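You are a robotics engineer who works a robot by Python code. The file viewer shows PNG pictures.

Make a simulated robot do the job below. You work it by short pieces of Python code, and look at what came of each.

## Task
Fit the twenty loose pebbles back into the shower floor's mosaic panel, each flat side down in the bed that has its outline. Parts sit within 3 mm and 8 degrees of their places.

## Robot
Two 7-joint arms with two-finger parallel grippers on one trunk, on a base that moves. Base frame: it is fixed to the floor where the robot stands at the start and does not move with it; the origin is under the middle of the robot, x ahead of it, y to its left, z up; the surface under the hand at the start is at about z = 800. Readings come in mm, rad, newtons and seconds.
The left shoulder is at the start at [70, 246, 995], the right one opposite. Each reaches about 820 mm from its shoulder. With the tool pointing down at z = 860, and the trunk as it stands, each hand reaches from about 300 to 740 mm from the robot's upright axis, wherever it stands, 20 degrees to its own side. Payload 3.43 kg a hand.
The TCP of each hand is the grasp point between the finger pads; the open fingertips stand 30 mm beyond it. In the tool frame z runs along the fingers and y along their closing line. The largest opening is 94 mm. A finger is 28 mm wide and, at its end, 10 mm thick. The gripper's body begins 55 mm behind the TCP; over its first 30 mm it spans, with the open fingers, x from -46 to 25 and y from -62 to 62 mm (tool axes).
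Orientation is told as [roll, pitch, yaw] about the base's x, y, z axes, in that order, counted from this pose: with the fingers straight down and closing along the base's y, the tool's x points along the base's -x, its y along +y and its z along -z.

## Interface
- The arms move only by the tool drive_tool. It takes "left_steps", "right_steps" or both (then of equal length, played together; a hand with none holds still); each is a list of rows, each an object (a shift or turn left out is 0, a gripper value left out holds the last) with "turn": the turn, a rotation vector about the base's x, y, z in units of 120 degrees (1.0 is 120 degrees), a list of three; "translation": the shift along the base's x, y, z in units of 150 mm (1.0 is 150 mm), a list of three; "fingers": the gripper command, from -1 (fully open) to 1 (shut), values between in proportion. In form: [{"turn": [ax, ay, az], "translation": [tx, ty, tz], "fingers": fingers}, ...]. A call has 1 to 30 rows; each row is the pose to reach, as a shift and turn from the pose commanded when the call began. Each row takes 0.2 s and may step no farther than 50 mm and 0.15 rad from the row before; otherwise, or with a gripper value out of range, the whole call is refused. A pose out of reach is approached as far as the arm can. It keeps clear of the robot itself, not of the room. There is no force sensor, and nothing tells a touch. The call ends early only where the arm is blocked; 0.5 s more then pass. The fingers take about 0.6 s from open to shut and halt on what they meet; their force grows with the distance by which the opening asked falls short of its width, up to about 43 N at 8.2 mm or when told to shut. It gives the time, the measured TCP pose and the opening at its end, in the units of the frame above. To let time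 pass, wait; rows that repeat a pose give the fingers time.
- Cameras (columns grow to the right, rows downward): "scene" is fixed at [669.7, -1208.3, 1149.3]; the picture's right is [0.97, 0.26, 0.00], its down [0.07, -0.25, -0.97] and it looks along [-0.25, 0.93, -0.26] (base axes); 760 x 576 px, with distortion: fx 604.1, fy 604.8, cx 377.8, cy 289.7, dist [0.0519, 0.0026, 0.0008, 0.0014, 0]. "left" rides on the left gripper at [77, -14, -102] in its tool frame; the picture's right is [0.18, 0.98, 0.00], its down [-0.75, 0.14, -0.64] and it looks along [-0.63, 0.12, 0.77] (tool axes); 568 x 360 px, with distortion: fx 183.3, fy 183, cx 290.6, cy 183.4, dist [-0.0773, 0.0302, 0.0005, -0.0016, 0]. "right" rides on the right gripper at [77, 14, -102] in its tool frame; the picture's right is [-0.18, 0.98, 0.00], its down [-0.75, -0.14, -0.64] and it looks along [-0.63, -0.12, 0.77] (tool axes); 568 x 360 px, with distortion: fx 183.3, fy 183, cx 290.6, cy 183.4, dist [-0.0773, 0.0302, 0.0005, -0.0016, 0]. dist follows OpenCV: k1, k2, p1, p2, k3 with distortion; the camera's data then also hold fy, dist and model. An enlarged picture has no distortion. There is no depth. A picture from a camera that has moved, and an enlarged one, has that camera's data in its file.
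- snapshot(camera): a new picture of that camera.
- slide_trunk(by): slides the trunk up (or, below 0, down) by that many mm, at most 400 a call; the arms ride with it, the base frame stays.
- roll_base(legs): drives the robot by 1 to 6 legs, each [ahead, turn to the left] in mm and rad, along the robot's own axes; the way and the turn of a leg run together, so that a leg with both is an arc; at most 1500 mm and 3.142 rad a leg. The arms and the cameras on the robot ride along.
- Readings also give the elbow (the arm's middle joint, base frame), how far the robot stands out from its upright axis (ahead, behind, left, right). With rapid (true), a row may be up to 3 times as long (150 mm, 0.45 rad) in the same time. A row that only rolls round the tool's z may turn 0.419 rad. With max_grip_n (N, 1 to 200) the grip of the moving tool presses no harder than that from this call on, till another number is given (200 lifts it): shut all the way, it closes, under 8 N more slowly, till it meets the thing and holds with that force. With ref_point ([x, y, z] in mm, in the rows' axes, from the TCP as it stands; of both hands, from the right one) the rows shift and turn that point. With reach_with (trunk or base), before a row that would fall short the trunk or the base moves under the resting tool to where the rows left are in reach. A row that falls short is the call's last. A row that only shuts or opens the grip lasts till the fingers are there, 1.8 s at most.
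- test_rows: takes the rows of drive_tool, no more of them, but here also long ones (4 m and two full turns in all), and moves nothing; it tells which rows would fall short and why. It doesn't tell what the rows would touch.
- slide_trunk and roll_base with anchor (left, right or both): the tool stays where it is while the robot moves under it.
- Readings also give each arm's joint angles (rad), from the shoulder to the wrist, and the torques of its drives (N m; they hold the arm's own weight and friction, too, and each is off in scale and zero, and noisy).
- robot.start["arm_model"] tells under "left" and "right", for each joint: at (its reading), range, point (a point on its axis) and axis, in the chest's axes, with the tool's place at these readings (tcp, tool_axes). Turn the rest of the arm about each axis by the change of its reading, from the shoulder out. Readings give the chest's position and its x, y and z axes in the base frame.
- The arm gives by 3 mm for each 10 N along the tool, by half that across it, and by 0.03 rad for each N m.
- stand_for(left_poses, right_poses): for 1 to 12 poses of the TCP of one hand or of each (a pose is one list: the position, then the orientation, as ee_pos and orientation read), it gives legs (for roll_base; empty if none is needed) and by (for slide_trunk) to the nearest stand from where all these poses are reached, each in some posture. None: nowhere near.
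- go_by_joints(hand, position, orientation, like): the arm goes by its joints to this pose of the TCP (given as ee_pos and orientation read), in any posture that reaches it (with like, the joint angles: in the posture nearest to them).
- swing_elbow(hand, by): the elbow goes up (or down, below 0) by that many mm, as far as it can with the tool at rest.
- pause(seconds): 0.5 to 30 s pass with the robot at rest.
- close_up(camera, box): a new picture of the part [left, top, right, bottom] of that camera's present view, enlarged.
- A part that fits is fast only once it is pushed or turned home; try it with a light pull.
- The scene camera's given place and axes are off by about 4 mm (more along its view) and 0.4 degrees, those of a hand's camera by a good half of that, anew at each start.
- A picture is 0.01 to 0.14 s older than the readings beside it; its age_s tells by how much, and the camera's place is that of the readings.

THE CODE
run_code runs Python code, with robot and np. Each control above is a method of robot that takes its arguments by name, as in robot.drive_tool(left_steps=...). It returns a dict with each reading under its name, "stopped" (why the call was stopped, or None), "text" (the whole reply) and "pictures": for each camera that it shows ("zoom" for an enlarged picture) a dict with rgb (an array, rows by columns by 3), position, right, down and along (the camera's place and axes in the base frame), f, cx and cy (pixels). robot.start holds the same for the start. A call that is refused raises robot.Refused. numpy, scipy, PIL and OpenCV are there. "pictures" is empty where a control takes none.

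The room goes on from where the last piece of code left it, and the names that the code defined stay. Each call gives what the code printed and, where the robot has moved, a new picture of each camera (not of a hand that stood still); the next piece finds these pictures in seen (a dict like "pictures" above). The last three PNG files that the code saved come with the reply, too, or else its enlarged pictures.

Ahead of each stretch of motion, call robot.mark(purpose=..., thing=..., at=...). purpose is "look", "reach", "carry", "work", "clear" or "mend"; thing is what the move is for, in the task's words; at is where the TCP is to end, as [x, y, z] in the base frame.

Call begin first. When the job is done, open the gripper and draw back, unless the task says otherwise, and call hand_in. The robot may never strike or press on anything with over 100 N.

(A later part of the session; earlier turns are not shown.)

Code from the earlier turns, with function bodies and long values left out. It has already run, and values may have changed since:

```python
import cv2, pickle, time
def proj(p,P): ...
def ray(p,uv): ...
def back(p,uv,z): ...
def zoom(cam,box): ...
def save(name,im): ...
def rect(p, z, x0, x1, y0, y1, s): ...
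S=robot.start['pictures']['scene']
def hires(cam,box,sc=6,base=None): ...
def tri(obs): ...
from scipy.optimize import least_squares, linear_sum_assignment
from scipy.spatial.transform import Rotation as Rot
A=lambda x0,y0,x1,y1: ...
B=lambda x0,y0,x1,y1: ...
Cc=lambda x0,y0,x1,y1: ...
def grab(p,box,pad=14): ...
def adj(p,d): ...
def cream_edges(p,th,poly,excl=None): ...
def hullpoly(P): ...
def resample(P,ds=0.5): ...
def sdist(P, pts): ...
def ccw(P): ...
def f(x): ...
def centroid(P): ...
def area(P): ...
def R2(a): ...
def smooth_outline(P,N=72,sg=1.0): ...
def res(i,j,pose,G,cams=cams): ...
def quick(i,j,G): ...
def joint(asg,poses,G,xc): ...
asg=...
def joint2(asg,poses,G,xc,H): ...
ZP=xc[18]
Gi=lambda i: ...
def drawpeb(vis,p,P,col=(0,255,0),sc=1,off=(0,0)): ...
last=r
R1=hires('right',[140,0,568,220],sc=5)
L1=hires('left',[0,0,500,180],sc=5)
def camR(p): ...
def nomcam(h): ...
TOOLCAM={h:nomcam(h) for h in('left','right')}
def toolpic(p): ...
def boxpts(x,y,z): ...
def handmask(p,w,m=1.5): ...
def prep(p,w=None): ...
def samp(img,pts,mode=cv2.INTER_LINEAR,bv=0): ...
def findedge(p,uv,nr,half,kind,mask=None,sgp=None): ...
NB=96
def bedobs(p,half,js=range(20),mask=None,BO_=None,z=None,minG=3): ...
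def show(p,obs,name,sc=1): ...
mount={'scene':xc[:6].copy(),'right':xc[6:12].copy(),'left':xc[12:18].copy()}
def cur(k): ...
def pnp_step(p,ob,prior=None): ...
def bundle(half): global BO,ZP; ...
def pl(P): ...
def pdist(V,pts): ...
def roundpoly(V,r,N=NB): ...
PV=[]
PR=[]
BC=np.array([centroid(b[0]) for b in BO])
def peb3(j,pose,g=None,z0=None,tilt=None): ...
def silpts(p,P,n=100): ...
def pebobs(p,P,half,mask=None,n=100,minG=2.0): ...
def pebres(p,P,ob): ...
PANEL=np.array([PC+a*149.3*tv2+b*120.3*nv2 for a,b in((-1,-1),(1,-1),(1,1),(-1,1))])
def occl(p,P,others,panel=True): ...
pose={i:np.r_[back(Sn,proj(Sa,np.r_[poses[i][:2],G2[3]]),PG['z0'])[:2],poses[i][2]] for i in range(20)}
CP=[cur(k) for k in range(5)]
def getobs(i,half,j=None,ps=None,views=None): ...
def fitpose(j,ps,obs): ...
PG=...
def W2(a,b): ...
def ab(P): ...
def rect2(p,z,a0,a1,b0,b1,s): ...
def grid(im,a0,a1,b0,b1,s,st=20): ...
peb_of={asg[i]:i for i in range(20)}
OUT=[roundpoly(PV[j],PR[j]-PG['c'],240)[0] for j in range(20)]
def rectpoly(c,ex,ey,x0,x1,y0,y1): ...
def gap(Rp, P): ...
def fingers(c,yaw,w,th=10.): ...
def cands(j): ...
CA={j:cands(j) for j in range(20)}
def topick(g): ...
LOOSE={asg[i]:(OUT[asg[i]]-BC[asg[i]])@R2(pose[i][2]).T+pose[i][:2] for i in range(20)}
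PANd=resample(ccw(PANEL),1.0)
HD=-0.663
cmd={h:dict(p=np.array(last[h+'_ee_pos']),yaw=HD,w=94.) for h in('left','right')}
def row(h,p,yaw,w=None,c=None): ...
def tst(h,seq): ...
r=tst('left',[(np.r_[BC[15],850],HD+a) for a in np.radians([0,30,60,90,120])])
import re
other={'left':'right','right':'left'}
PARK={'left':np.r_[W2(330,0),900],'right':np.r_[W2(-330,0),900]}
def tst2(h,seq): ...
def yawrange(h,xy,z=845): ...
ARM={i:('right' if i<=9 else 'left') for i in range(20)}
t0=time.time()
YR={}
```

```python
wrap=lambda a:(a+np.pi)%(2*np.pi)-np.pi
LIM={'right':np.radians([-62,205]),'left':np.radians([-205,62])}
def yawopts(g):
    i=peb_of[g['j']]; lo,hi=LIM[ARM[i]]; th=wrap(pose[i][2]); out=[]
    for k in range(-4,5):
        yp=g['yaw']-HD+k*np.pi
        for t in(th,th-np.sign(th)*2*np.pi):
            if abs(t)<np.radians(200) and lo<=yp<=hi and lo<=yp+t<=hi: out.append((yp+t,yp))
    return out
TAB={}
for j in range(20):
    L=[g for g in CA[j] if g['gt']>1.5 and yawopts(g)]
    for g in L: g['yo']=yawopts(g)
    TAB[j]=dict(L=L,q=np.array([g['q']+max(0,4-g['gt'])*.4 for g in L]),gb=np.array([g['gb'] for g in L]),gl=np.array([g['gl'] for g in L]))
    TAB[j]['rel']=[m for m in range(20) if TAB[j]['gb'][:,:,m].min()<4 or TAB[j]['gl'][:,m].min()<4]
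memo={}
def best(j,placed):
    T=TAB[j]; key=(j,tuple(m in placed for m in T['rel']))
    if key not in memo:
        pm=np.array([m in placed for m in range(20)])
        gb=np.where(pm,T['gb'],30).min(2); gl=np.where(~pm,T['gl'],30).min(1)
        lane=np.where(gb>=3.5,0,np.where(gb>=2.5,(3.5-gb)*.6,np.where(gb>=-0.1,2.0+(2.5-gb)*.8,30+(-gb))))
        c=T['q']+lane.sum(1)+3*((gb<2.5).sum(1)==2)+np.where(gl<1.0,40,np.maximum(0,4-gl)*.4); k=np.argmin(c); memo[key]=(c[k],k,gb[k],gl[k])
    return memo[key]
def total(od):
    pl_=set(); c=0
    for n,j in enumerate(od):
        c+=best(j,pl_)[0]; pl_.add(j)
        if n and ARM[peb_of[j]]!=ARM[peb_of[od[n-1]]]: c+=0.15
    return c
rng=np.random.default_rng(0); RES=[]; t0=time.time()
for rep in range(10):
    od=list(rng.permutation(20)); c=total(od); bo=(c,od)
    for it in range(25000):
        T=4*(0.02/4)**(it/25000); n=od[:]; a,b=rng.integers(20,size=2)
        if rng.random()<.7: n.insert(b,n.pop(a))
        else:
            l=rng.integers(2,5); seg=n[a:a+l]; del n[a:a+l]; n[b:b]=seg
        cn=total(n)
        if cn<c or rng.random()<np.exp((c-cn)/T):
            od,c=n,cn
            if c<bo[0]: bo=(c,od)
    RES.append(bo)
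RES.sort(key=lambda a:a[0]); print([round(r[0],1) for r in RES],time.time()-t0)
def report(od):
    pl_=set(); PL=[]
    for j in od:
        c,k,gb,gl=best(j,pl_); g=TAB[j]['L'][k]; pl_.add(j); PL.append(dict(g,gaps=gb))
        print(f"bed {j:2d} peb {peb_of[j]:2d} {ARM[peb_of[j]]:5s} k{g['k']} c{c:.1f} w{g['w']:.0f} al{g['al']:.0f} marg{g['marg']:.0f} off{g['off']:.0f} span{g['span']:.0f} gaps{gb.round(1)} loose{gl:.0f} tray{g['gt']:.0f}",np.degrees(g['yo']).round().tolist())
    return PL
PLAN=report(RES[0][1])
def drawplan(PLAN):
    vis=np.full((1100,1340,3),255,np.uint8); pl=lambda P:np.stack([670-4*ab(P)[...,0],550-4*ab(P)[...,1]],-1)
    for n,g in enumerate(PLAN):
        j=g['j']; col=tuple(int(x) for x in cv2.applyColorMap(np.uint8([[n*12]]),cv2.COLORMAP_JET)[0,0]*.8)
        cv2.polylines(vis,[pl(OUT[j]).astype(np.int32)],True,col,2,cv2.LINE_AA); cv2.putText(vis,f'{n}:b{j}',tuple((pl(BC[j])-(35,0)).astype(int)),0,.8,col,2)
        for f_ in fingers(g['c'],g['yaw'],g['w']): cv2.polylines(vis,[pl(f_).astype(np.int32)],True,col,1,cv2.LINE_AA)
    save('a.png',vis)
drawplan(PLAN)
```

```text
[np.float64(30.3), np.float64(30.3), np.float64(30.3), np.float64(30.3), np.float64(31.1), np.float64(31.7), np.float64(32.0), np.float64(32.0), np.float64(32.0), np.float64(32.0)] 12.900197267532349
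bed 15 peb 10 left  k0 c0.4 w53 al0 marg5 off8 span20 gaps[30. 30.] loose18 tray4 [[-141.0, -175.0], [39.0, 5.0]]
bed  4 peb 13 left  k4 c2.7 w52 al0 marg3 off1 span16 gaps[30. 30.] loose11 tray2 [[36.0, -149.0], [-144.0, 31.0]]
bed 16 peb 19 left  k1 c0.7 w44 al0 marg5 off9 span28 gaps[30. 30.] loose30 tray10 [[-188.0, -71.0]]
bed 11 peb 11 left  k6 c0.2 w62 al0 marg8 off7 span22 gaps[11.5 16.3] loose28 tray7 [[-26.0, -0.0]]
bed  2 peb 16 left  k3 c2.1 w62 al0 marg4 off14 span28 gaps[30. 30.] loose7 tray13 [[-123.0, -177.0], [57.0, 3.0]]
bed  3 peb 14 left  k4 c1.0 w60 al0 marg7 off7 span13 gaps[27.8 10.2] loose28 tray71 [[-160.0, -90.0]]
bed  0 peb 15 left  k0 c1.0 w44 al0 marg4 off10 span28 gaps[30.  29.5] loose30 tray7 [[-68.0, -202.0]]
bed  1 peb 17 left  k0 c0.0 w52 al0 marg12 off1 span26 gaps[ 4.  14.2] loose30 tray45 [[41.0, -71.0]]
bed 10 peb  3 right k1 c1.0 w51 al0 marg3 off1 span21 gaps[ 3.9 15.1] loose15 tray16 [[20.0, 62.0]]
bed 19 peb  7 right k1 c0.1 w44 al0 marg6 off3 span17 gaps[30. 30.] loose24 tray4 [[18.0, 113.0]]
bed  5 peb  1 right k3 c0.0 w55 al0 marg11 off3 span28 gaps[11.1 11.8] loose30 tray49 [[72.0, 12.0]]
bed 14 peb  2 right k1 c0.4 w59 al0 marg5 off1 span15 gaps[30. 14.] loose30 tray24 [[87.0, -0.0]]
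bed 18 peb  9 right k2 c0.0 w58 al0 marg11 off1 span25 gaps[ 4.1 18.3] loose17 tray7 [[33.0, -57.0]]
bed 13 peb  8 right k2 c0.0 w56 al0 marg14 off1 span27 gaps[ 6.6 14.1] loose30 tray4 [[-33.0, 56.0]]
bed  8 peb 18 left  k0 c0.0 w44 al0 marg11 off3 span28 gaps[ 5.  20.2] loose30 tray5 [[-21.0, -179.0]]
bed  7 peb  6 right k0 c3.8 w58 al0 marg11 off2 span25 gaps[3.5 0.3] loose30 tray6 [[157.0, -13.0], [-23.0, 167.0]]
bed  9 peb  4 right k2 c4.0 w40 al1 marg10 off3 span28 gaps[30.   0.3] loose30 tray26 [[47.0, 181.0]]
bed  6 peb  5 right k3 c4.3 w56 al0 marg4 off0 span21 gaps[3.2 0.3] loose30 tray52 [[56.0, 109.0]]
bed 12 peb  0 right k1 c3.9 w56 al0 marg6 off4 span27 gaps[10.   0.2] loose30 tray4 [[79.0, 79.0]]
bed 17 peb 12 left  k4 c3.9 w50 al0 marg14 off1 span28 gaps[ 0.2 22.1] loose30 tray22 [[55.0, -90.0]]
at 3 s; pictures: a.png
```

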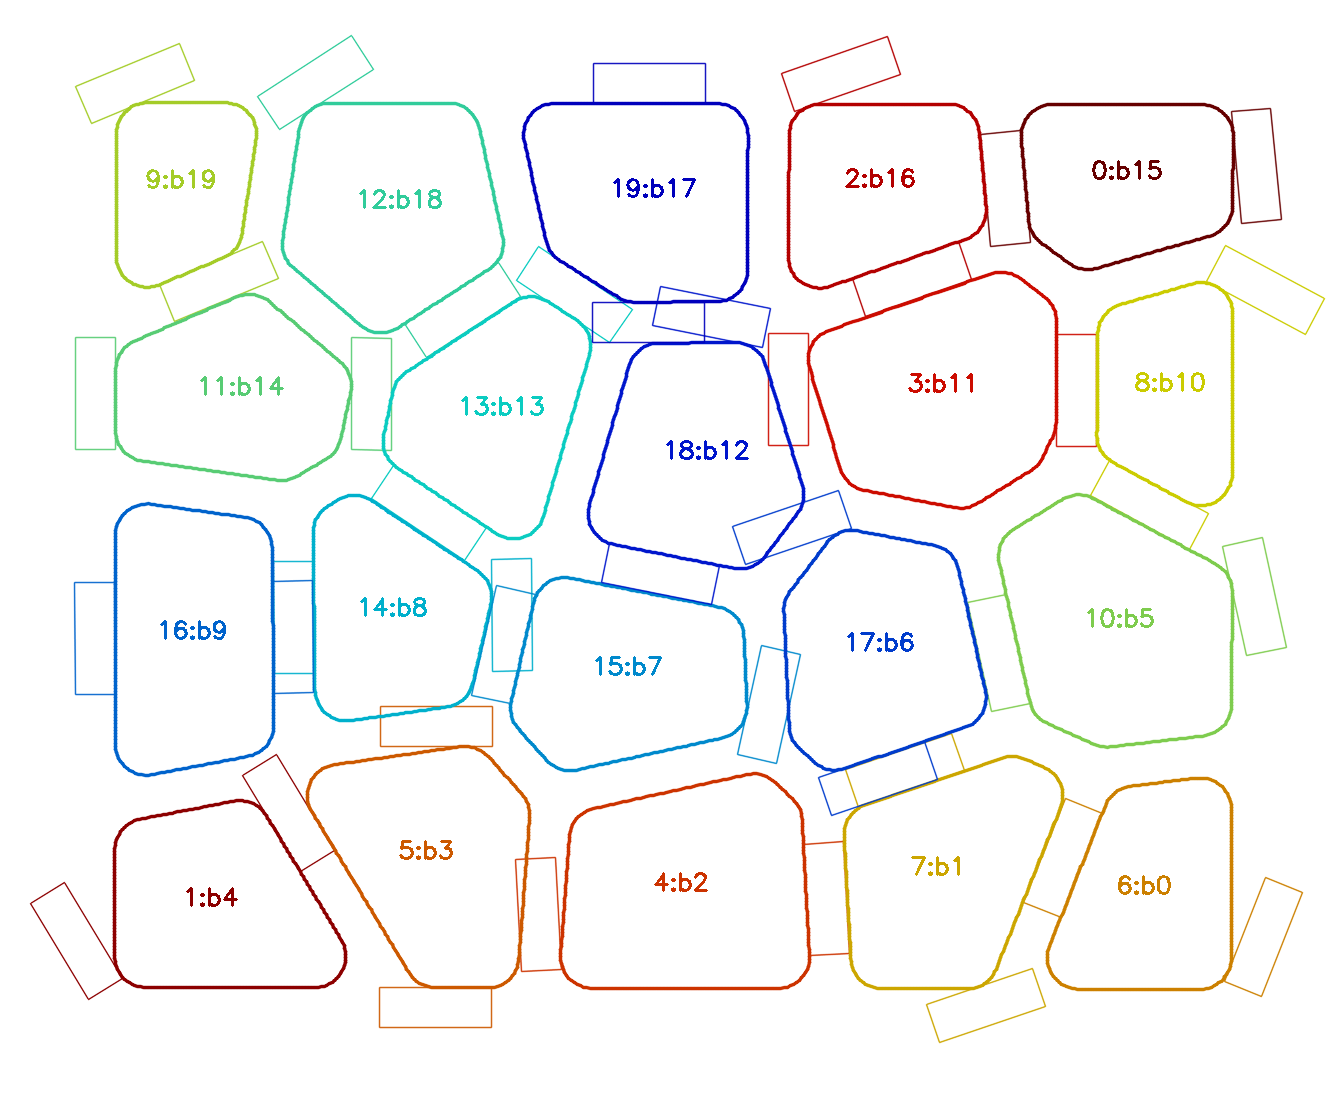

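```python
def yawdp(od,y0=None):
    pl_=set(); st={h:[(0.,(y0 or {}).get(h,0.),[])] for h in LIM}
    for j in od:
        g=TAB[j]['L'][best(j,pl_)[1]]; pl_.add(j); h=ARM[peb_of[j]]
        st[h]=[min([(c+abs(a-y)+abs(b-a),b,s+[(j,a,b)]) for c,y,s in st[h]],key=lambda t:t[0]) for a,b in g['yo']]
    r=[min(st[h],key=lambda t:t[0]) for h in st]; return r[0][0]+r[1][0],{j:(a,b) for x_ in r for j,a,b in x_[2]}
tot2=lambda od:total(od)+0.2*yawdp(od)[0]
RES2=[]
for c0,od in RES[:5]:
    c=tot2(od); bo=(c,od)
    for it in range(12000):
        T=.5*(0.01/.5)**(it/12000); n=od[:]; a,b=rng.integers(20,size=2); l=rng.choice([1,1,1,2,3]); seg=n[a:a+l]; del n[a:a+l]; n[b:b]=seg
        if total(n)>c: continue
        cn=tot2(n)
        if cn<c or rng.random()<np.exp((c-cn)/T):
            od,c=n,cn
            if c<bo[0]: bo=(c,od)
    RES2.append(bo)
RES2.sort(key=lambda a:a[0]); print([round(r[0],1) for r in RES2]); ORDER=[int(j) for j in RES2[0][1]]
PLAN=report(ORDER); YS=yawdp(ORDER)[1]; print([(j,np.degrees(YS[j]).round().tolist()) for j in ORDER])
HE={}
for h in LIM:
    t,Rm=TOOLCAM[h]; HE[h]=(t+Rm@mount[h][:3],Rm@Rot.from_rotvec(mount[h][3:]).as_matrix())
def toolpic(p):
    t,Rm=HE[p['cam']]; q=dict(p); q['position']=t; q['right'],q['down'],q['along']=Rm.T; return q
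ims=[]
for p in (R1,L1):
    q=toolpic(p); r_=[]
    for s in(-1,1):
        c=proj(q,[0,s*46.95,27]); x0,y0=int(c[0]-110),int(min(c[1]-140,p['rgb'].shape[0]-260)); v=cv2.resize(p['rgb'][y0:y0+260,x0:x0+220],None,fx=2.2,fy=2.2,interpolation=cv2.INTER_CUBIC); v=(255*(v/255.)**.7).astype(np.uint8)
        for L in ([[14,s*46.95,5],[14,s*46.95,30],[-14,s*46.95,30],[-14,s*46.95,5]],[[14,s*46.95,30],[14,s*56.95,30],[14,s*56.95,10]]):
            cv2.polylines(v,[(((proj(q,L)-(x0,y0)+.5)*2.2-.5)*16).astype(np.int32)],False,(255,0,0),1,cv2.LINE_AA,4)
        r_.append(v)
    ims+=r_
save('a.png',np.hstack(ims))
```

```text
[np.float64(39.3), np.float64(39.5), np.float64(39.5), np.float64(39.6), np.float64(40.1)]
bed 19 peb  7 right k1 c0.1 w44 al0 marg6 off3 span17 gaps[30. 30.] loose24 tray4 [[18.0, 113.0]]
bed 14 peb  2 right k1 c0.7 w59 al0 marg5 off1 span15 gaps[30. 14.] loose3 tray24 [[87.0, -0.0]]
bed 18 peb  9 right k2 c0.0 w58 al0 marg11 off1 span25 gaps[ 4.1 18.3] loose17 tray7 [[33.0, -57.0]]
bed 13 peb  8 right k2 c0.0 w56 al0 marg14 off1 span27 gaps[ 6.6 14.1] loose30 tray4 [[-33.0, 56.0]]
bed  0 peb 15 left  k0 c1.0 w44 al0 marg4 off10 span28 gaps[30. 30.] loose11 tray7 [[-68.0, -202.0]]
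bed  4 peb 13 left  k4 c2.7 w52 al0 marg3 off1 span16 gaps[30. 30.] loose11 tray2 [[36.0, -149.0], [-144.0, 31.0]]
bed  2 peb 16 left  k3 c2.1 w62 al0 marg4 off14 span28 gaps[30. 30.] loose22 tray13 [[-123.0, -177.0], [57.0, 3.0]]
bed  1 peb 17 left  k0 c0.0 w52 al0 marg12 off1 span26 gaps[ 4.  14.2] loose30 tray45 [[41.0, -71.0]]
bed 15 peb 10 left  k0 c0.4 w53 al0 marg5 off8 span20 gaps[30. 30.] loose18 tray4 [[-141.0, -175.0], [39.0, 5.0]]
bed  3 peb 14 left  k4 c1.0 w60 al0 marg7 off7 span13 gaps[27.8 10.2] loose28 tray71 [[-160.0, -90.0]]
bed  8 peb 18 left  k0 c0.0 w44 al0 marg11 off3 span28 gaps[ 5.  20.2] loose30 tray5 [[-21.0, -179.0]]
bed 16 peb 19 left  k1 c0.7 w44 al0 marg5 off9 span28 gaps[30. 30.] loose30 tray10 [[-188.0, -71.0]]
bed 11 peb 11 left  k6 c0.2 w62 al0 marg8 off7 span22 gaps[11.5 16.3] loose28 tray7 [[-26.0, -0.0]]
bed  9 peb  4 right k2 c4.0 w40 al1 marg10 off3 span28 gaps[30.   0.3] loose30 tray26 [[47.0, 181.0]]
bed  7 peb  6 right k0 c3.8 w58 al0 marg11 off2 span25 gaps[3.5 0.3] loose30 tray6 [[157.0, -13.0], [-23.0, 167.0]]
bed 10 peb  3 right k1 c1.0 w51 al0 marg3 off1 span21 gaps[ 3.9 15.1] loose30 tray16 [[20.0, 62.0]]
bed  5 peb  1 right k3 c0.0 w55 al0 marg11 off3 span28 gaps[11.1 11.8] loose30 tray49 [[72.0, 12.0]]
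bed  6 peb  5 right k3 c4.3 w56 al0 marg4 off0 span21 gaps[3.2 0.3] loose30 tray52 [[56.0, 109.0]]
bed 12 peb  0 right k1 c3.9 w56 al0 marg6 off4 span27 gaps[10.   0.2] loose30 tray4 [[79.0, 79.0]]
bed 17 peb 12 left  k4 c3.9 w50 al0 marg14 off1 span28 gaps[ 0.2 22.1] loose30 tray22 [[55.0, -90.0]]
[(19, [18.0, 113.0]), (14, [87.0, -0.0]), (18, [33.0, -57.0]), (13, [-33.0, 56.0]), (0, [-68.0, -202.0]), (4, [-144.0, 31.0]), (2, [57.0, 3.0]), (1, [41.0, -71.0]), (15, [-141.0, -175.0]), (3, [-160.0, -90.0]), (8, [-21.0, -179.0]), (16, [-188.0, -71.0]), (11, [-26.0, -0.0]), (9, [47.0, 181.0]), (7, [157.0, -13.0]), (10, [20.0, 62.0]), (5, [72.0, 12.0]), (6, [56.0, 109.0]), (12, [79.0, 79.0]), (17, [55.0, -90.0])]
at 3 s; pictures: a.png
```

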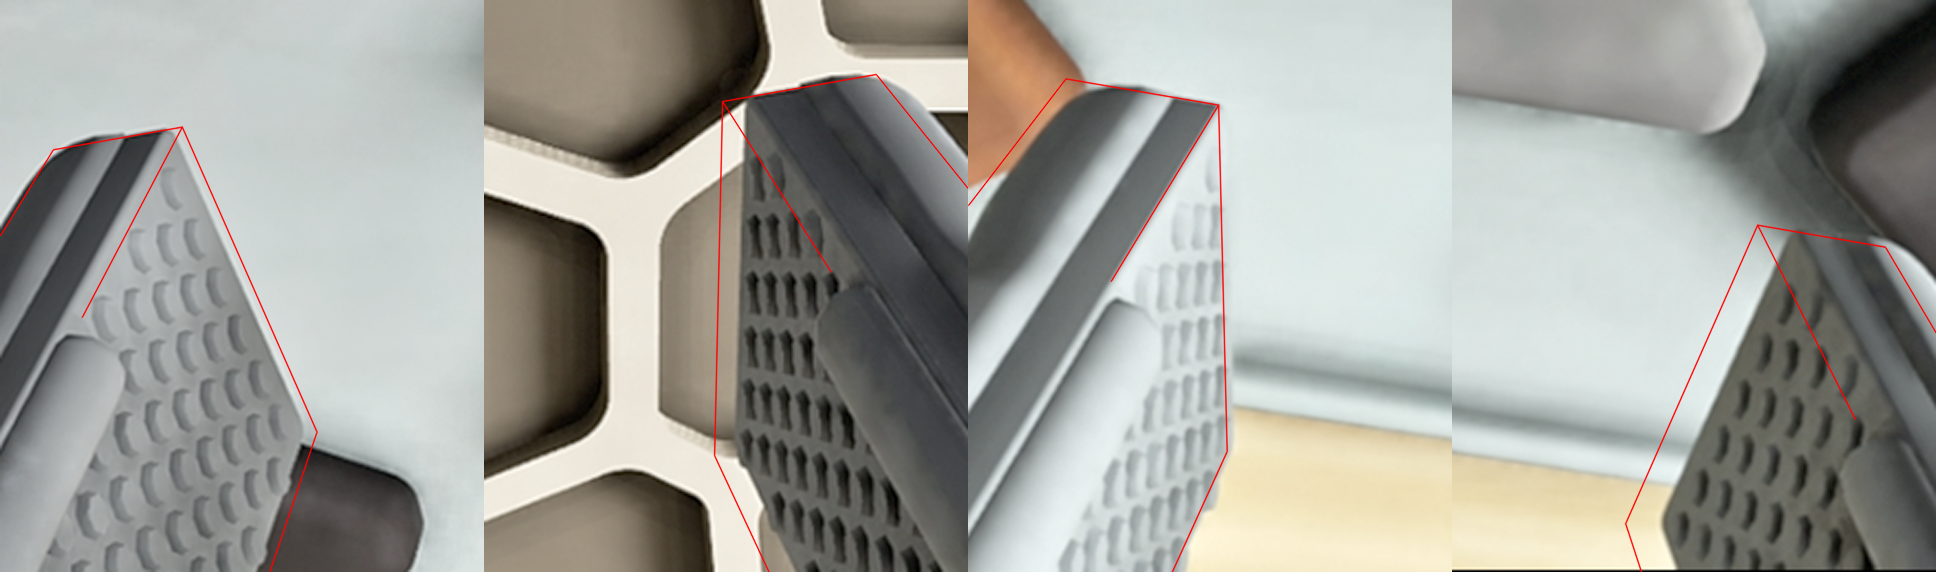

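```python
def toolpose(p):
    t,Rm=HE[p['cam']]; Rt=camR(p)@Rm.T; return p['position']-Rt@t,Rt
def yawof(Rt): return np.arctan2(-Rt[1,0],-Rt[0,0])
def Rtool(yaw): return Rot.from_euler('z',yaw).as_matrix()@np.diag([-1.,1,-1])
def scenezoom(P,sc=6):
    u=proj(S,P); w,h=760/sc,576/sc; x=np.clip(u[0]-w/2,0,760-w); y=np.clip(u[1]-h/2,0,576-h)
    z=zoom('scene',[x,y,x+w,y+h]); z['cam']='scene'; return prep(adj(z,mount['scene']))
ZS={}
ims=[]
for h,k in(('right',3),('left',4)):
    tp,Rt=toolpose(CP[k]); print(h,tp.round(1),last[h+'_ee_pos'],Rot.from_matrix(Rt@np.diag([-1,1,-1])).as_euler('xyz').round(4))
    z=scenezoom(tp); ZS[h]=z; v=cv2.resize(z['rgb'],None,fx=2,fy=2,interpolation=cv2.INTER_CUBIC); v=(255*(v/255.)**.7).astype(np.uint8)
    for s in(-1,1):
        Bx=boxpts((-14,14),(s*46.95,s*56.95),(8,30))@Rt.T+tp; uv=(proj(z,Bx)+.5)*2-.5
        for a in range(8):
            for b in range(a):
                if bin(a^b).count('1')==1: cv2.line(v,tuple((uv[a]*16).astype(int)),tuple((uv[b]*16).astype(int)),(255,0,0),1,cv2.LINE_AA,4)
    ims.append(v[450:1000])
save('a.png',np.vstack(ims))
```

```text
right [ 357.2 -432.4 1021.5] [357.0, -433.7, 1021.7] [ 0.0001 -0.0002 -0.6621]
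left [ 700. -230. 1025.] [701.0, -230.2, 1025.0] [ 0.0019  0.0012 -0.6649]
at 3 s; pictures: a.png
```

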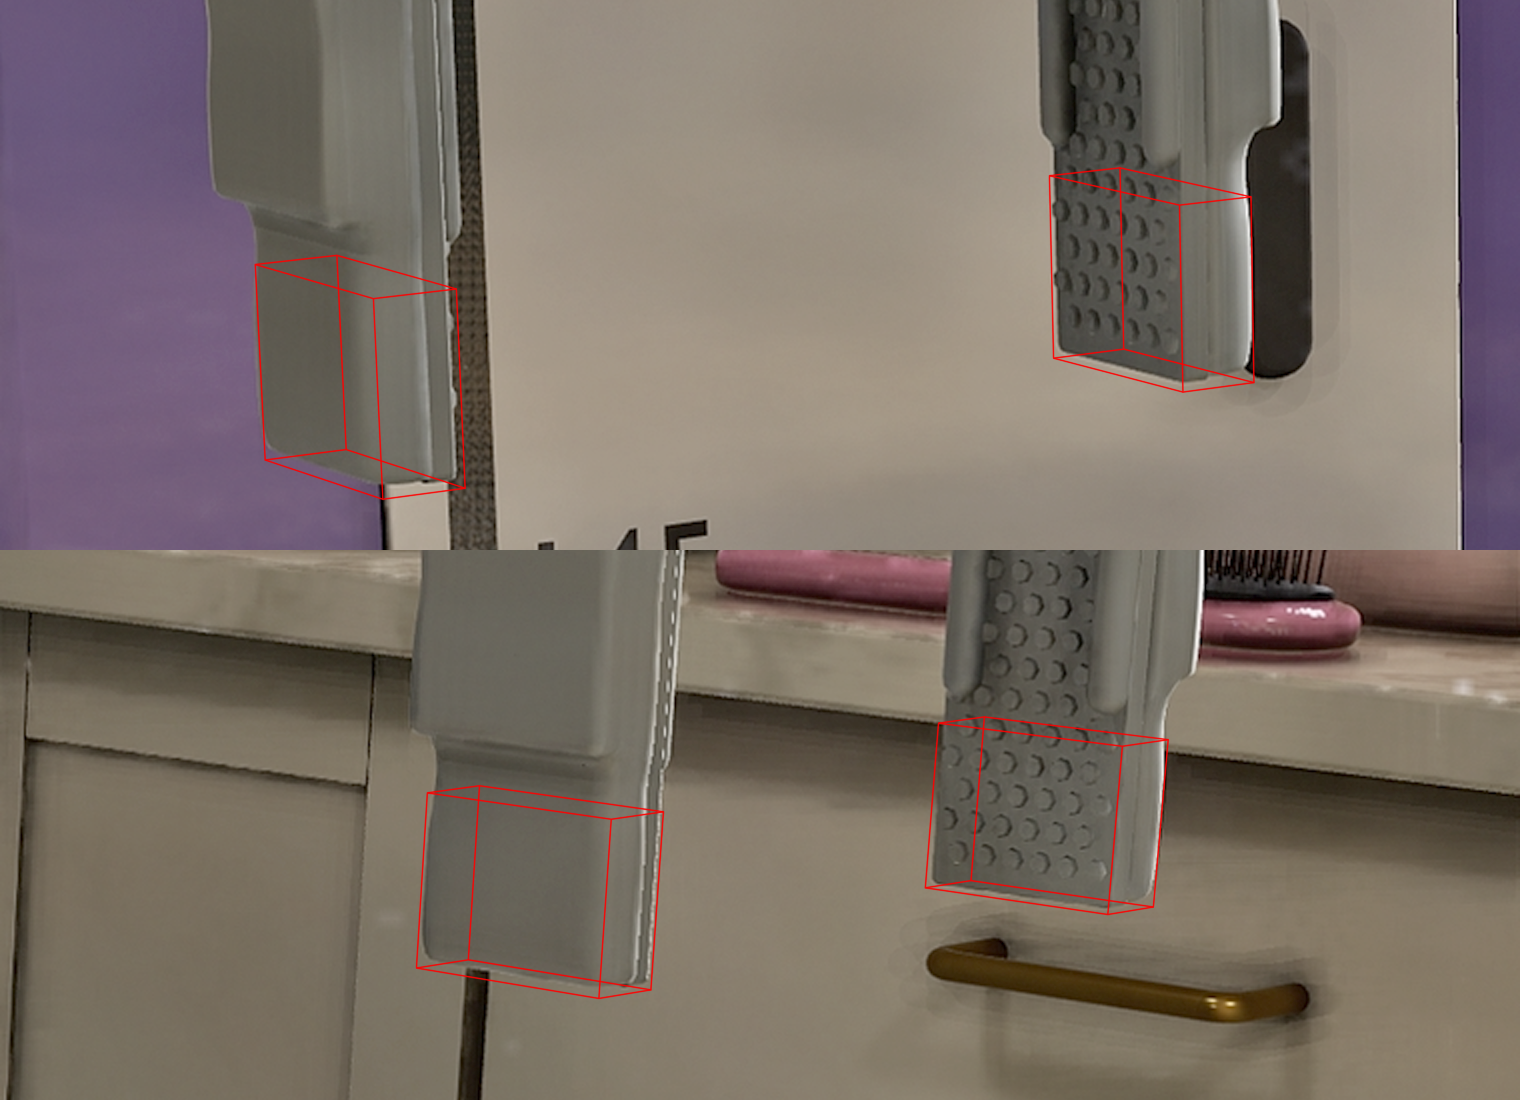

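```python
oc={'right':{-1:[(168,130),(303,440)],1:[(264,97),(254,462)]},'left':{-1:[(250,105),(265,452)],1:[(343,233),(210,525)]}}
for p in (R1,L1):
    h=p['cam']; q=toolpic(p); U=[];P=[]
    for s in(-1,1):
        c=proj(q,[0,s*46.95,27]); x0,y0=int(c[0]-110),int(min(c[1]-140,p['rgb'].shape[0]-260))
        U+=list((np.array(oc[h][s])+.5)/2.2-.5+(x0,y0)); P+=[[13.9,s*48,30],[-13.9,s*48,30]]
    U=np.array(U);P=np.array(P)
    def ff(d):
        q2=dict(q); q2['position']=q['position']+d; return np.r_[(proj(q2,P)-U).ravel()/1.5,(d[2]-0.9)/0.3]
    s=least_squares(ff,np.zeros(3)); print(h,s.x.round(2),s.fun.round(1)); HE[h]=(HE[h][0]+s.x,HE[h][1])
print(HE['left'][0],HE['right'][0])
Z0=PG['z0']
def trap(n):
    v=np.minimum(1,np.minimum(np.arange(n)+.7,np.arange(n)[::-1]+.7)/2.2); return np.cumsum(v)/v.sum(),v.max()/v.sum()
def arch(p0,y0,p1,y1,ztop,lift=0,w0=None,w1=None,drop=10):
    """lift straight up by `lift`, swing over at ztop, come down on p1; list of (p,yaw,w)"""
    p0=np.array(p0,float);p1=np.array(p1,float); out=[]; z=p0[2]
    if lift>0:
        for dz in ([lift*.35,lift] if lift>8 else [lift]): out.append((p0+[0,0,dz],y0,w0))
        z+=lift
    D=np.linalg.norm((p1-p0)[:2]); n=3
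    while True:
        s,vm=trap(n); zt=max(ztop,p1[2]+drop); k=np.arange(1,n+1)
        if z<=zt:
            up=z+(zt-z)*np.minimum(1,np.sin(np.minimum(k/3,1)*np.pi/2)); zz=up-(zt-p1[2]-drop)*(1-np.sin(np.minimum((n-k)/3,1)*np.pi/2))*(up-z+1e-9)/(zt-z+1e-9)
        else: zz=z+(p1[2]+drop-z)*s**1.3
        P=np.c_[p0[:2]+s[:,None]*(p1-p0)[:2],zz]; st=np.linalg.norm(np.diff(np.vstack([np.r_[p0[:2],z],P]),axis=0),axis=1).max()
        if st<=46 and abs(y1-y0)*vm<=0.147: break
        n+=1
    for k in range(n):
        w=w1 if w0 is None or w1 is None else (w0+(w1-w0)*min(1,(k+1)/max(1,min(n,4))) if abs(w1-w0)>16 else w1)
        out.append((P[k],y0+(y1-y0)*s[k],w))
    if drop>0: out.append((p1,y1,w1))
    return out
def play(check=True,**seqs):
    global last
    n=max(len(s) for s in seqs.values()); seqs={h:list(s)+[s[-1]]*(n-len(s)) for h,s in seqs.items()}
    cuts=[(0,n)] if n<=30 else [(0,n-28),(n-28,n)]
    for a,b in cuts:
        kw={h+'_steps':[row(h,*r_) for r_ in s[a:b]] for h,s in seqs.items()}
        if check:
            t=robot.test_rows(**kw)
            if 'fall short' in t['text'] and any('fall short' in k for k in t): raise RuntimeError(t['text'])
        last=robot.drive_tool(**kw)
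        for h,s in seqs.items():
            cmd[h]['p']=np.array(s[b-1][0],float); cmd[h]['yaw']=s[b-1][1]
            ws=[r_[2] for r_ in s[a:b] if r_[2] is not None]
            if ws: cmd[h]['w']=ws[-1]
        if last['stopped']: print(last['text']); raise RuntimeError('stopped: '+str(last['stopped']))
    for h in seqs:
        print(f"{h} t={last['t']} read-cmd",(last[h+'_ee_pos']-cmd[h]['p']).round(1),'rpy',np.round(np.r_[last[h+'_orientation'][:2],wrap(last[h+'_orientation'][2]-cmd[h]['yaw'])],3),'w',last[h+'_gripper_width'],'q',last[h+'_joint angles'],'elbow z',last[h+'_elbow'][2])
    return last
GR={g['j']:g for g in PLAN}
def pickpose(j):
    g=GR[j]; c,y=topick(g); y=HD+YS[j][0]+((y-HD-YS[j][0]+np.pi/2)%np.pi-np.pi/2); return c,y
def preopen(j):
    g=GR[j]; c,y=pickpose(j)
    for e in (6,5,4,3.5):
        F=fingers(c,y,g['w'],10+e); q=ab(np.vstack(F))
        m=min([407-np.abs(q[:,0]).max(),206-q[:,1].max(),min(pdist(f_,PANd).min() for f_ in F)]+[gap(f_,LOOSE[k]) for f_ in F for k in range(20) if k!=j and k not in DONE])
        if m>=3: break
    return g['w']+2*e
DONE=[]; OFF={'left':np.zeros(3),'right':np.zeros(3)}; YOFF={'left':0.,'right':0.}   # world (seen) minus commanded
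HOV=Z0+30+26
def seq_reach(j,lift=0):
    h=ARM[peb_of[j]]; c,y=pickpose(j); tgt=np.r_[c,HOV]-OFF[h]
    return arch(cmd[h]['p'],cmd[h]['yaw'],tgt,y-YOFF[h],Z0+30+52,lift,None,preopen(j),drop=8)
j=ORDER[0]; sq=seq_reach(j)
for r_ in sq: print(r_[0].round(),round(r_[1],2),r_[2])
```

```text
right [-0.3  -0.36  1.11] [-0.   1.   0.3 -0.9  0.   1.2 -0.3 -2.   0.7]
left [-0.56 -1.51  0.91] [ 1.1 -0.  -1.  -0.3  0.3 -0.6 -0.6  1.   0. ]
[  76.56513759  -15.01301821 -100.21742869] [  74.00581338   13.05888881 -100.84659373]
[ 361. -444. 1019.] -0.65 55.70690210007076
[ 370. -469. 1011.] -0.62 55.70690210007076
[ 381. -500.  996.] -0.58 55.70690210007076
[ 393. -532.  979.] -0.54 55.70690210007076
[ 405. -564.  961.] -0.5 55.70690210007076
[ 416. -596.  941.] -0.46 55.70690210007076
[ 428. -628.  920.] -0.42 55.70690210007076
[ 440. -660.  897.] -0.39 55.70690210007076
[ 449. -685.  879.] -0.36 55.70690210007076
[ 453. -695.  872.] -0.34 55.70690210007076
[ 453. -695.  864.] -0.34 55.70690210007076
at 3 s; pictures: none, as the robot has not moved
```

```python
NAME={0:'grey',1:'tan',2:'tan',3:'black',4:'tan',5:'black',6:'red',7:'red',8:'tan',9:'black',10:'red',11:'red',12:'grey',13:'grey',14:'red',15:'grey',16:'black',17:'grey',18:'grey',19:'grey'}
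def mark(purpose,j,at): robot.mark(purpose=purpose,thing=NAME[peb_of[j]]+' pebble',at=[round(float(a),1) for a in at])
sr=seq_reach(19); sl=seq_reach(0)
mark('reach',19,sr[-1][0]); play(right=sr,left=sl); print(last['text'])
```

```text
right t=5.5 read-cmd [ 1.4  0.2 -0. ] rpy [-0.001  0.001 -0.   ] w 56.1 q [2.058, 0.637, 0.867, 1.126, -0.532, -1.689, 0.496] elbow z 1093.8
left t=5.5 read-cmd [ 0.5 -0.  -1.2] rpy [ 0.005 -0.002 -0.004] w 56.2 q [2.723, 0.621, 0.072, 1.752, -0.36, -1.23, -0.654] elbow z 1200.2
t: 5.5
left_ee_pos: [785.1, -65.5, 862.6]
left_orientation: [0.005, -0.002, -1.847]
left_gripper_width: 56.2
left_joint angles: [2.723, 0.621, 0.072, 1.752, -0.36, -1.23, -0.654]
left_joint torques: [13.22, -8.1, 6.68, -6.86, -0.05, -0.24, 0.11]
left_elbow: [572.1, 149.3, 1200.2]
right_ee_pos: [453.9, -694.6, 863.8]
right_orientation: [-0.001, 0.001, -0.343]
right_gripper_width: 56.1
right_joint angles: [2.058, 0.637, 0.867, 1.126, -0.532, -1.689, 0.496]
right_joint torques: [17.69, -3.04, 6.91, -3.27, -0.05, 0.07, 0.15]
right_elbow: [153.0, -554.0, 1093.8]
left joints allow a turn about the tool's z of: [2.793, -4.538]
right joints allow a turn about the tool's z of: [3.142, -3.84]
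trunk travel left (down, up): [-575.0, 265.0]
robot x, y, heading: [163.8, -54.7, -0.663]
stands out: [682.0, 272.0, 484.0, 477.0]
chest position: [164.8, -56.7, 994.1]
chest axes: [[0.7871, -0.6168, -0.0001], [0.6168, 0.7871, -0.0001], [0.0001, 0.0, 1.0]]
at 6 s; pictures: scene, right, left
```

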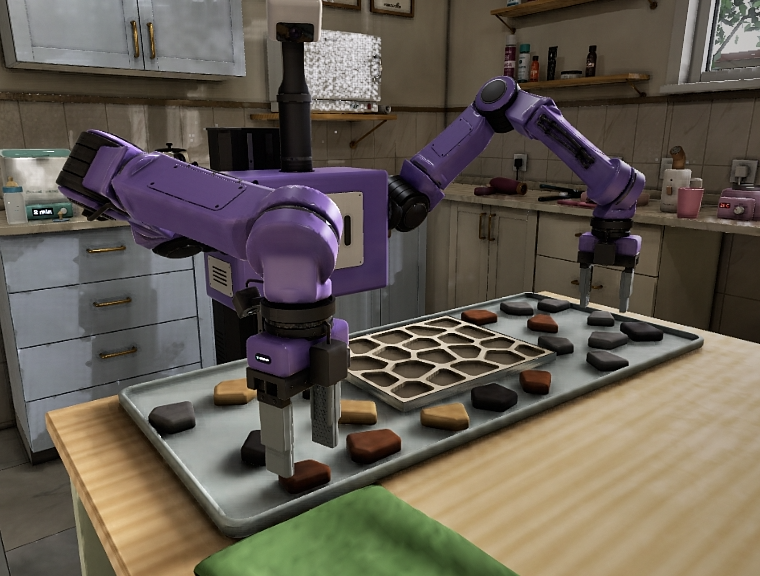

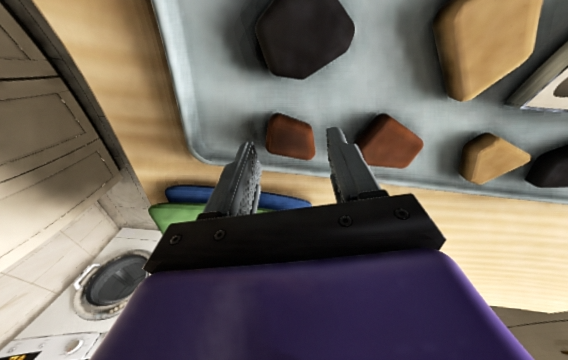

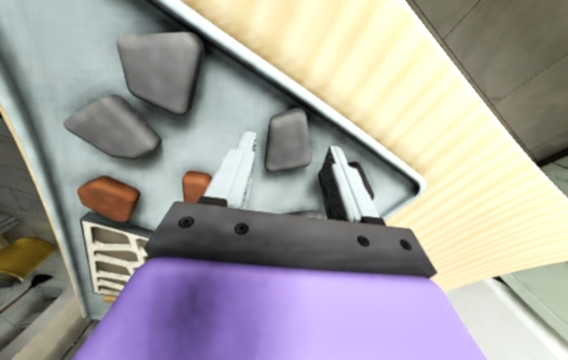

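```python
STATE={j:dict(pose=pose[peb_of[j]].copy(),z0=Z0) for j in range(20)}   # where each pebble (by bed number) lies
def PB(j): s=STATE[j]; return peb3(j,s['pose'],z0=s['z0'],tilt=s.get('tilt'))
def fillhull(M,p,Q,dil=0):
    if ((Q-p['position'])@p['along']).min()>10:
        Hh=np.clip(hullpoly(proj(p,Q)),-2e4,2e4).astype(np.int32); cv2.fillConvexPoly(M,Hh,1)
        if dil: cv2.polylines(M,[Hh],True,1,2*dil)
def shoot(h,box=(30,0,550,215),sc=4):
    p=hires(h,box,sc); prep(p,last[h+'_gripper_width']+1.0); return adj(p,mount[h])
def locate(p,held=None,heldP=None,skip=(),verbose=True,halves=(14,8,4,3)):
    d=np.zeros(6); sg=np.r_[[1.5]*3,[.003]*3]
    near=[j for j in range(20) if j!=held and np.linalg.norm(STATE[j]['pose'][:2]-p['position'][:2])<260]
    PP={j:PB(j) for j in near}
    for half in halves:
        q=adj(p,d); base=p['mask'].copy()
        if heldP is not None: fillhull(base,q,heldP,12)
        q=dict(q,mask=base); M=base.copy()
        for j in near: fillhull(M,q,PP[j],1)
        js=[j for j in range(20) if np.linalg.norm(BC[j]-q['position'][:2])<240 and j not in DONE]
        ob=bedobs(q,half,js,M) if js else None
        po=[]
        for j in near:
            if j in skip: continue
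            o_=pebobs(q,PP[j],half,occl(q,PP[j],[PP[m] for m in near if m!=j]),n=60)
            if o_:
                if j in DONE:   # only the edges above the grout
                    k=np.argmax(proj(q,PP[j])@o_['nr'].T,0)>=NB
                    if k.sum()<5: continue
                    o_=dict(o_,uv=o_['uv'][k],nr=o_['nr'][k])
                po.append((j,o_))
        def ff(v):
            c=adj(p,v); out=[v/sg]
            if ob is not None and len(ob['P']): out.append(((proj(c,ob['P'])-ob['uv'])*ob['nr']).sum(1)/0.8)
            for j,o_ in po: out.append(pebres(c,PP[j],o_)/np.hypot(1.0,0.35/o_['mm']))
            return np.concatenate(out)
        s=least_squares(ff,d,loss='cauchy',f_scale=max(1,half/4),x_scale=sg); d=s.x
    q=adj(p,d); nb=len(ob['P']) if ob is not None else 0
    if verbose: print(' cam fix',d[:3].round(1),d[3:].round(4),'bed pts',nb,'med',np.median(abs(s.fun[6:6+nb])).round(2) if nb else None,'pebbles',len(po),'med',np.median(abs(s.fun[6+nb:])).round(2) if po else None)
    q['bedobs']=ob; return q
def trackpeb(views,j,ps,z0,free='xyt',tilt=(0,0),halves=(12,6,4),sg=(3,3,.08,1.0,.02,.02),upper=False):
    v=np.r_[ps,z0,tilt]; v0=v.copy(); sg=np.array(sg,float)
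    if 'z' not in free: sg[3]=1e-3
    if 'r' not in free: sg[4:]=1e-5
    mk=lambda v:peb3(j,v[:3],z0=v[3],tilt=v[4:])
    oth=[PB(m) for m in range(20) if m!=j]
    for half in halves:
        P=mk(v); obs=[]
        for p in views:
            o_=pebobs(p,P,half,occl(p,P,oth if (p['cam']=='scene' or v[3]<ZP-2) else []),n=140)
            if o_ and upper:
                k=np.argmax(proj(p,P)@o_['nr'].T,0)>=NB; o_=dict(o_,uv=o_['uv'][k],nr=o_['nr'][k])
            if o_: obs.append((p,o_))
        s=least_squares(lambda u:np.concatenate([(u-v0)/sg]+[pebres(p,mk(u),o_)*o_['mm']/0.35 for p,o_ in obs]),v,loss='cauchy',f_scale=max(0.6,half/6),x_scale=np.minimum(sg,[1,1,.04,1,.02,.02])); v=s.x
    e=s.fun[6:]*.35; return v,dict(n=len(e),med=round(float(np.median(abs(e))),2),inl=round(float(np.mean(abs(e)<.4)),2),obs=obs,P=mk(v))
def drawtool(v,p,tp,Rt,w,off=(0,0),sc=1):
    for s in(-1,1):
        Bx=boxpts((-14,14),(s*w/2,s*(w/2+10.3)),(12,30))@Rt.T+tp; uv=(proj(p,Bx)-off+.5)*sc-.5
        for a in range(8):
            for b in range(a):
                if bin(a^b).count('1')==1: cv2.line(v,tuple((uv[a]*16).astype(int)),tuple((uv[b]*16).astype(int)),(255,0,0),1,cv2.LINE_AA,4)
def look_pick(j,pic=True,nm='a'):
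    h=ARM[peb_of[j]]; q=locate(shoot(h)); tp,Rt=toolpose(q)
    v,inf=trackpeb([q],j,STATE[j]['pose'],Z0,'xyt',halves=(8,4))
    OFF[h]=tp-cmd[h]['p']; YOFF[h]=wrap(yawof(Rt)-cmd[h]['yaw'])
    print(' seen-cmd',OFF[h].round(1),'yaw',round(YOFF[h],4),'tilt',Rt[:2,2].round(4),'seen-read',(tp-last[h+'_ee_pos']).round(1),'| pebble shift',(v[:3]-STATE[j]['pose']).round(3),{k:inf[k] for k in('n','med','inl')})
    STATE[j]['pose']=v[:3]; pose[peb_of[j]]=v[:3]
    if pic:
        vis=q['rgb'].copy(); drawpeb(vis,q,PB(j)); drawtool(vis,q,tp,Rt,last[h+'_gripper_width'])
        c=proj(q,tp+Rt@[0,0,40]).astype(int); vis=vis[max(0,c[1]-300):c[1]+276,c[0]-380:c[0]+380]
        z=scenezoom(tp-[0,0,30]); v2=z['rgb'].copy(); drawpeb(v2,z,PB(j)); drawtool(v2,z,tp,Rt,last[h+'_gripper_width'])
        n=min(len(vis),len(v2)); save(nm+'.png',np.hstack([vis[:n],v2[:n]]))
    return q,tp,Rt
qR,tpR,RtR=look_pick(19,nm='a'); qL,tpL,RtL=look_pick(0,nm='b')
```

```text
cam fix [ 2.1 -1.9 -0. ] [-0.0045 -0.0009 -0.0007] bed pts 0 med None pebbles 5 med 0.21
 seen-cmd [1.3 2.2 0.2] yaw 0.0008 tilt [ 0.0026 -0.0024] seen-read [-0.   2.1  0.3] | pebble shift [-0.09  -0.006  0.013] {'n': 140, 'med': 0.05, 'inl': 0.99}
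 cam fix [-3.4 -2.4 -2.9] [-0.0155  0.0111  0.0019] bed pts 0 med None pebbles 4 med 0.39
 seen-cmd [-0.6  3.   1.3] yaw -0.0014 tilt [ 0.0119 -0.019 ] seen-read [-1.1  3.1  2.5] | pebble shift [0.044 0.165 0.003] {'n': 131, 'med': 0.14, 'inl': 0.94}
at 6 s; pictures: a.png, b.png
```

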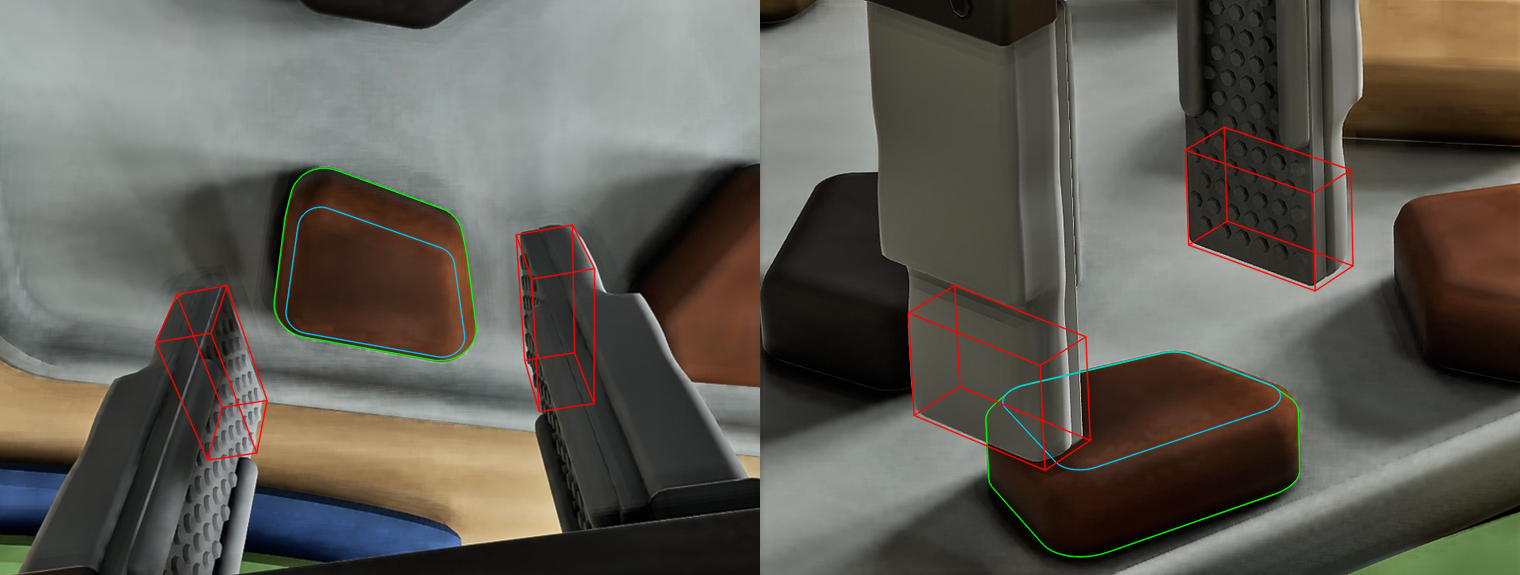

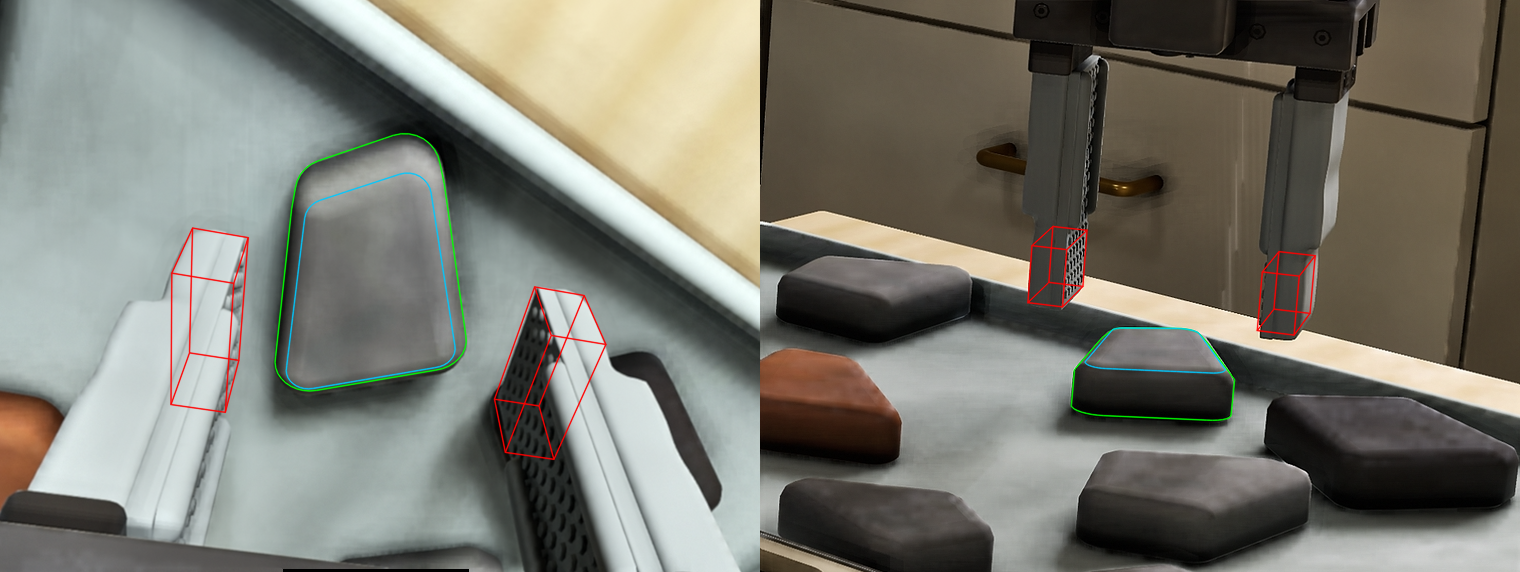

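```python
def rob(r,c): return np.sign(r)*c*np.sqrt(np.log1p((r/c)**2))
def trackpeb(views,j,ps,z0,free='xyt',tilt=(0,0),halves=(12,6,4),sg=(3,3,.08,1.0,.02,.02),upper=False):
    v=np.r_[ps,z0,tilt]; v0=v.copy(); sg=np.array(sg,float)
    if 'z' not in free: sg[3]=1e-3
    if 'r' not in free: sg[4:]=1e-5
    mk=lambda v:peb3(j,v[:3],z0=v[3],tilt=v[4:])
    oth=[PB(m) for m in range(20) if m!=j]
    for half in halves:
        P=mk(v); obs=[]
        for p in views:
            o_=pebobs(p,P,half,occl(p,P,oth if (p['cam']=='scene' or v[3]<ZP-2) else []),n=140)
            if o_ and upper:
                k=np.argmax(proj(p,P)@o_['nr'].T,0)>=NB; o_=dict(o_,uv=o_['uv'][k],nr=o_['nr'][k])
            if o_ and len(o_['uv']): obs.append((p,o_))
        dat=lambda u:np.concatenate([pebres(p,mk(u),o_)*o_['mm'] for p,o_ in obs])
        s=least_squares(lambda u:np.r_[(u-v0)/sg,rob(dat(u),max(0.2,half/18))/0.4],v,x_scale=np.minimum(sg,[1,1,.04,1,.02,.02])); v=s.x
    e=dat(v); return v,dict(n=len(e),med=round(float(np.median(abs(e))),2),inl=round(float(np.mean(abs(e)<.4)),2),obs=obs,P=mk(v))
ZZ=[]
for j in range(20):
    v,inf=trackpeb(CP,j,STATE[j]['pose'],Z0,'xytz',halves=(6,4),sg=(3,3,.08,3,.02,.02)); ZZ.append(np.r_[ab(v),v[3]])
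    v2,inf2=trackpeb(CP,j,v[:3],v[3],'xytzr',halves=(4,),sg=(3,3,.08,3,.05,.05))
    print(j,peb_of[j],ab(v).round(),'z',(v[3]-Z0).round(2),(v[:3]-STATE[j]['pose']).round(2),len(inf['obs']),inf['med'],inf['inl'],'| tilt',v2[4:].round(3),inf2['inl'])
ZZ=np.array(ZZ); print(np.linalg.lstsq(np.c_[ZZ[:,:2],np.ones(20)],ZZ[:,2],rcond=None)[0])
```

```text
0 15 [373.  50.] z 0.17 [-0.02 -0.12 -0.01] 2 0.15 0.7 | tilt [ 0.02  -0.005] 0.86
1 17 [276. 123.] z 0.21 [0.03 0.03 0.01] 4 0.14 0.78 | tilt [-0.006 -0.007] 0.82
2 16 [360. 133.] z 0.24 [ 0.06  0.16 -0.01] 3 0.15 0.87 | tilt [0.006 0.003] 0.93
3 14 [264.   6.] z 0.3 [-0.06 -0.08  0.  ] 4 0.13 0.86 | tilt [0. 0.] 0.86
4 13 [375. -57.] z 0.2 [ 0.09 -0.18  0.01] 3 0.2 0.69 | tilt [ 0.014 -0.007] 0.88
5 1 [-292.  -53.] z 0.18 [0.04 0.04 0.  ] 3 0.1 0.93 | tilt [-0.008 -0.002] 0.94
6 5 [-327.  100.] z 0.11 [ 0.   -0.01 -0.  ] 3 0.12 0.92 | tilt [-0.004 -0.002] 0.92
7 6 [-235.  170.] z 0.13 [ 0.02  0.06 -0.  ] 4 0.14 0.91 | tilt [0. 0.] 0.91
8 18 [190.  90.] z 0.13 [-0.01 -0.03  0.  ] 4 0.14 0.83 | tilt [-0.008  0.005] 0.83
9 4 [-209.   89.] z 0.1 [-0.01 -0.05  0.01] 4 0.09 0.97 | tilt [-0.003 -0.002] 0.97
10 3 [-201.   -2.] z 0.15 [-0.01  0.01  0.  ] 3 0.13 0.92 | tilt [0. 0.] 0.92
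11 11 [200. -90.] z 0.18 [-0.02 -0.02  0.01] 4 0.15 0.79 | tilt [ 0.009 -0.007] 0.85
12 0 [-384.  -30.] z 0.11 [-0.02 -0.17  0.03] 3 0.16 0.85 | tilt [-0.01   0.004] 0.84
13 8 [-124.  170.] z 0.11 [-0.02 -0.07  0.01] 4 0.16 0.89 | tilt [-0.007  0.007] 0.86
14 2 [-191.  -77.] z 0.09 [-0.01  0.04  0.01] 3 0.1 0.88 | tilt [-0.001  0.004] 0.88
15 10 [ 47. 165.] z 0.15 [-0.02  0.01  0.  ] 2 0.09 0.94 | tilt [ 0.004 -0.003] 0.96
16 19 [192. 178.] z 0.08 [ 0.04  0.03 -0.  ] 4 0.16 0.79 | tilt [ 0.007 -0.008] 0.8
17 12 [304. -85.] z 0.11 [0.01 0.05 0.  ] 2 0.1 0.74 | tilt [ 0.008 -0.017] 0.85
18 9 [-38. 165.] z 0.11 [ 0.   -0.01 -0.  ] 2 0.14 0.86 | tilt [0. 0.] 0.86
19 7 [-325.  176.] z 0.18 [0.05 0.15 0.  ] 3 0.13 0.91 | tilt [-0.002 -0.008] 0.9
[  0.0000929   -0.00005274 807.98143748]
at 6 s; pictures: none, as the robot has not moved
```

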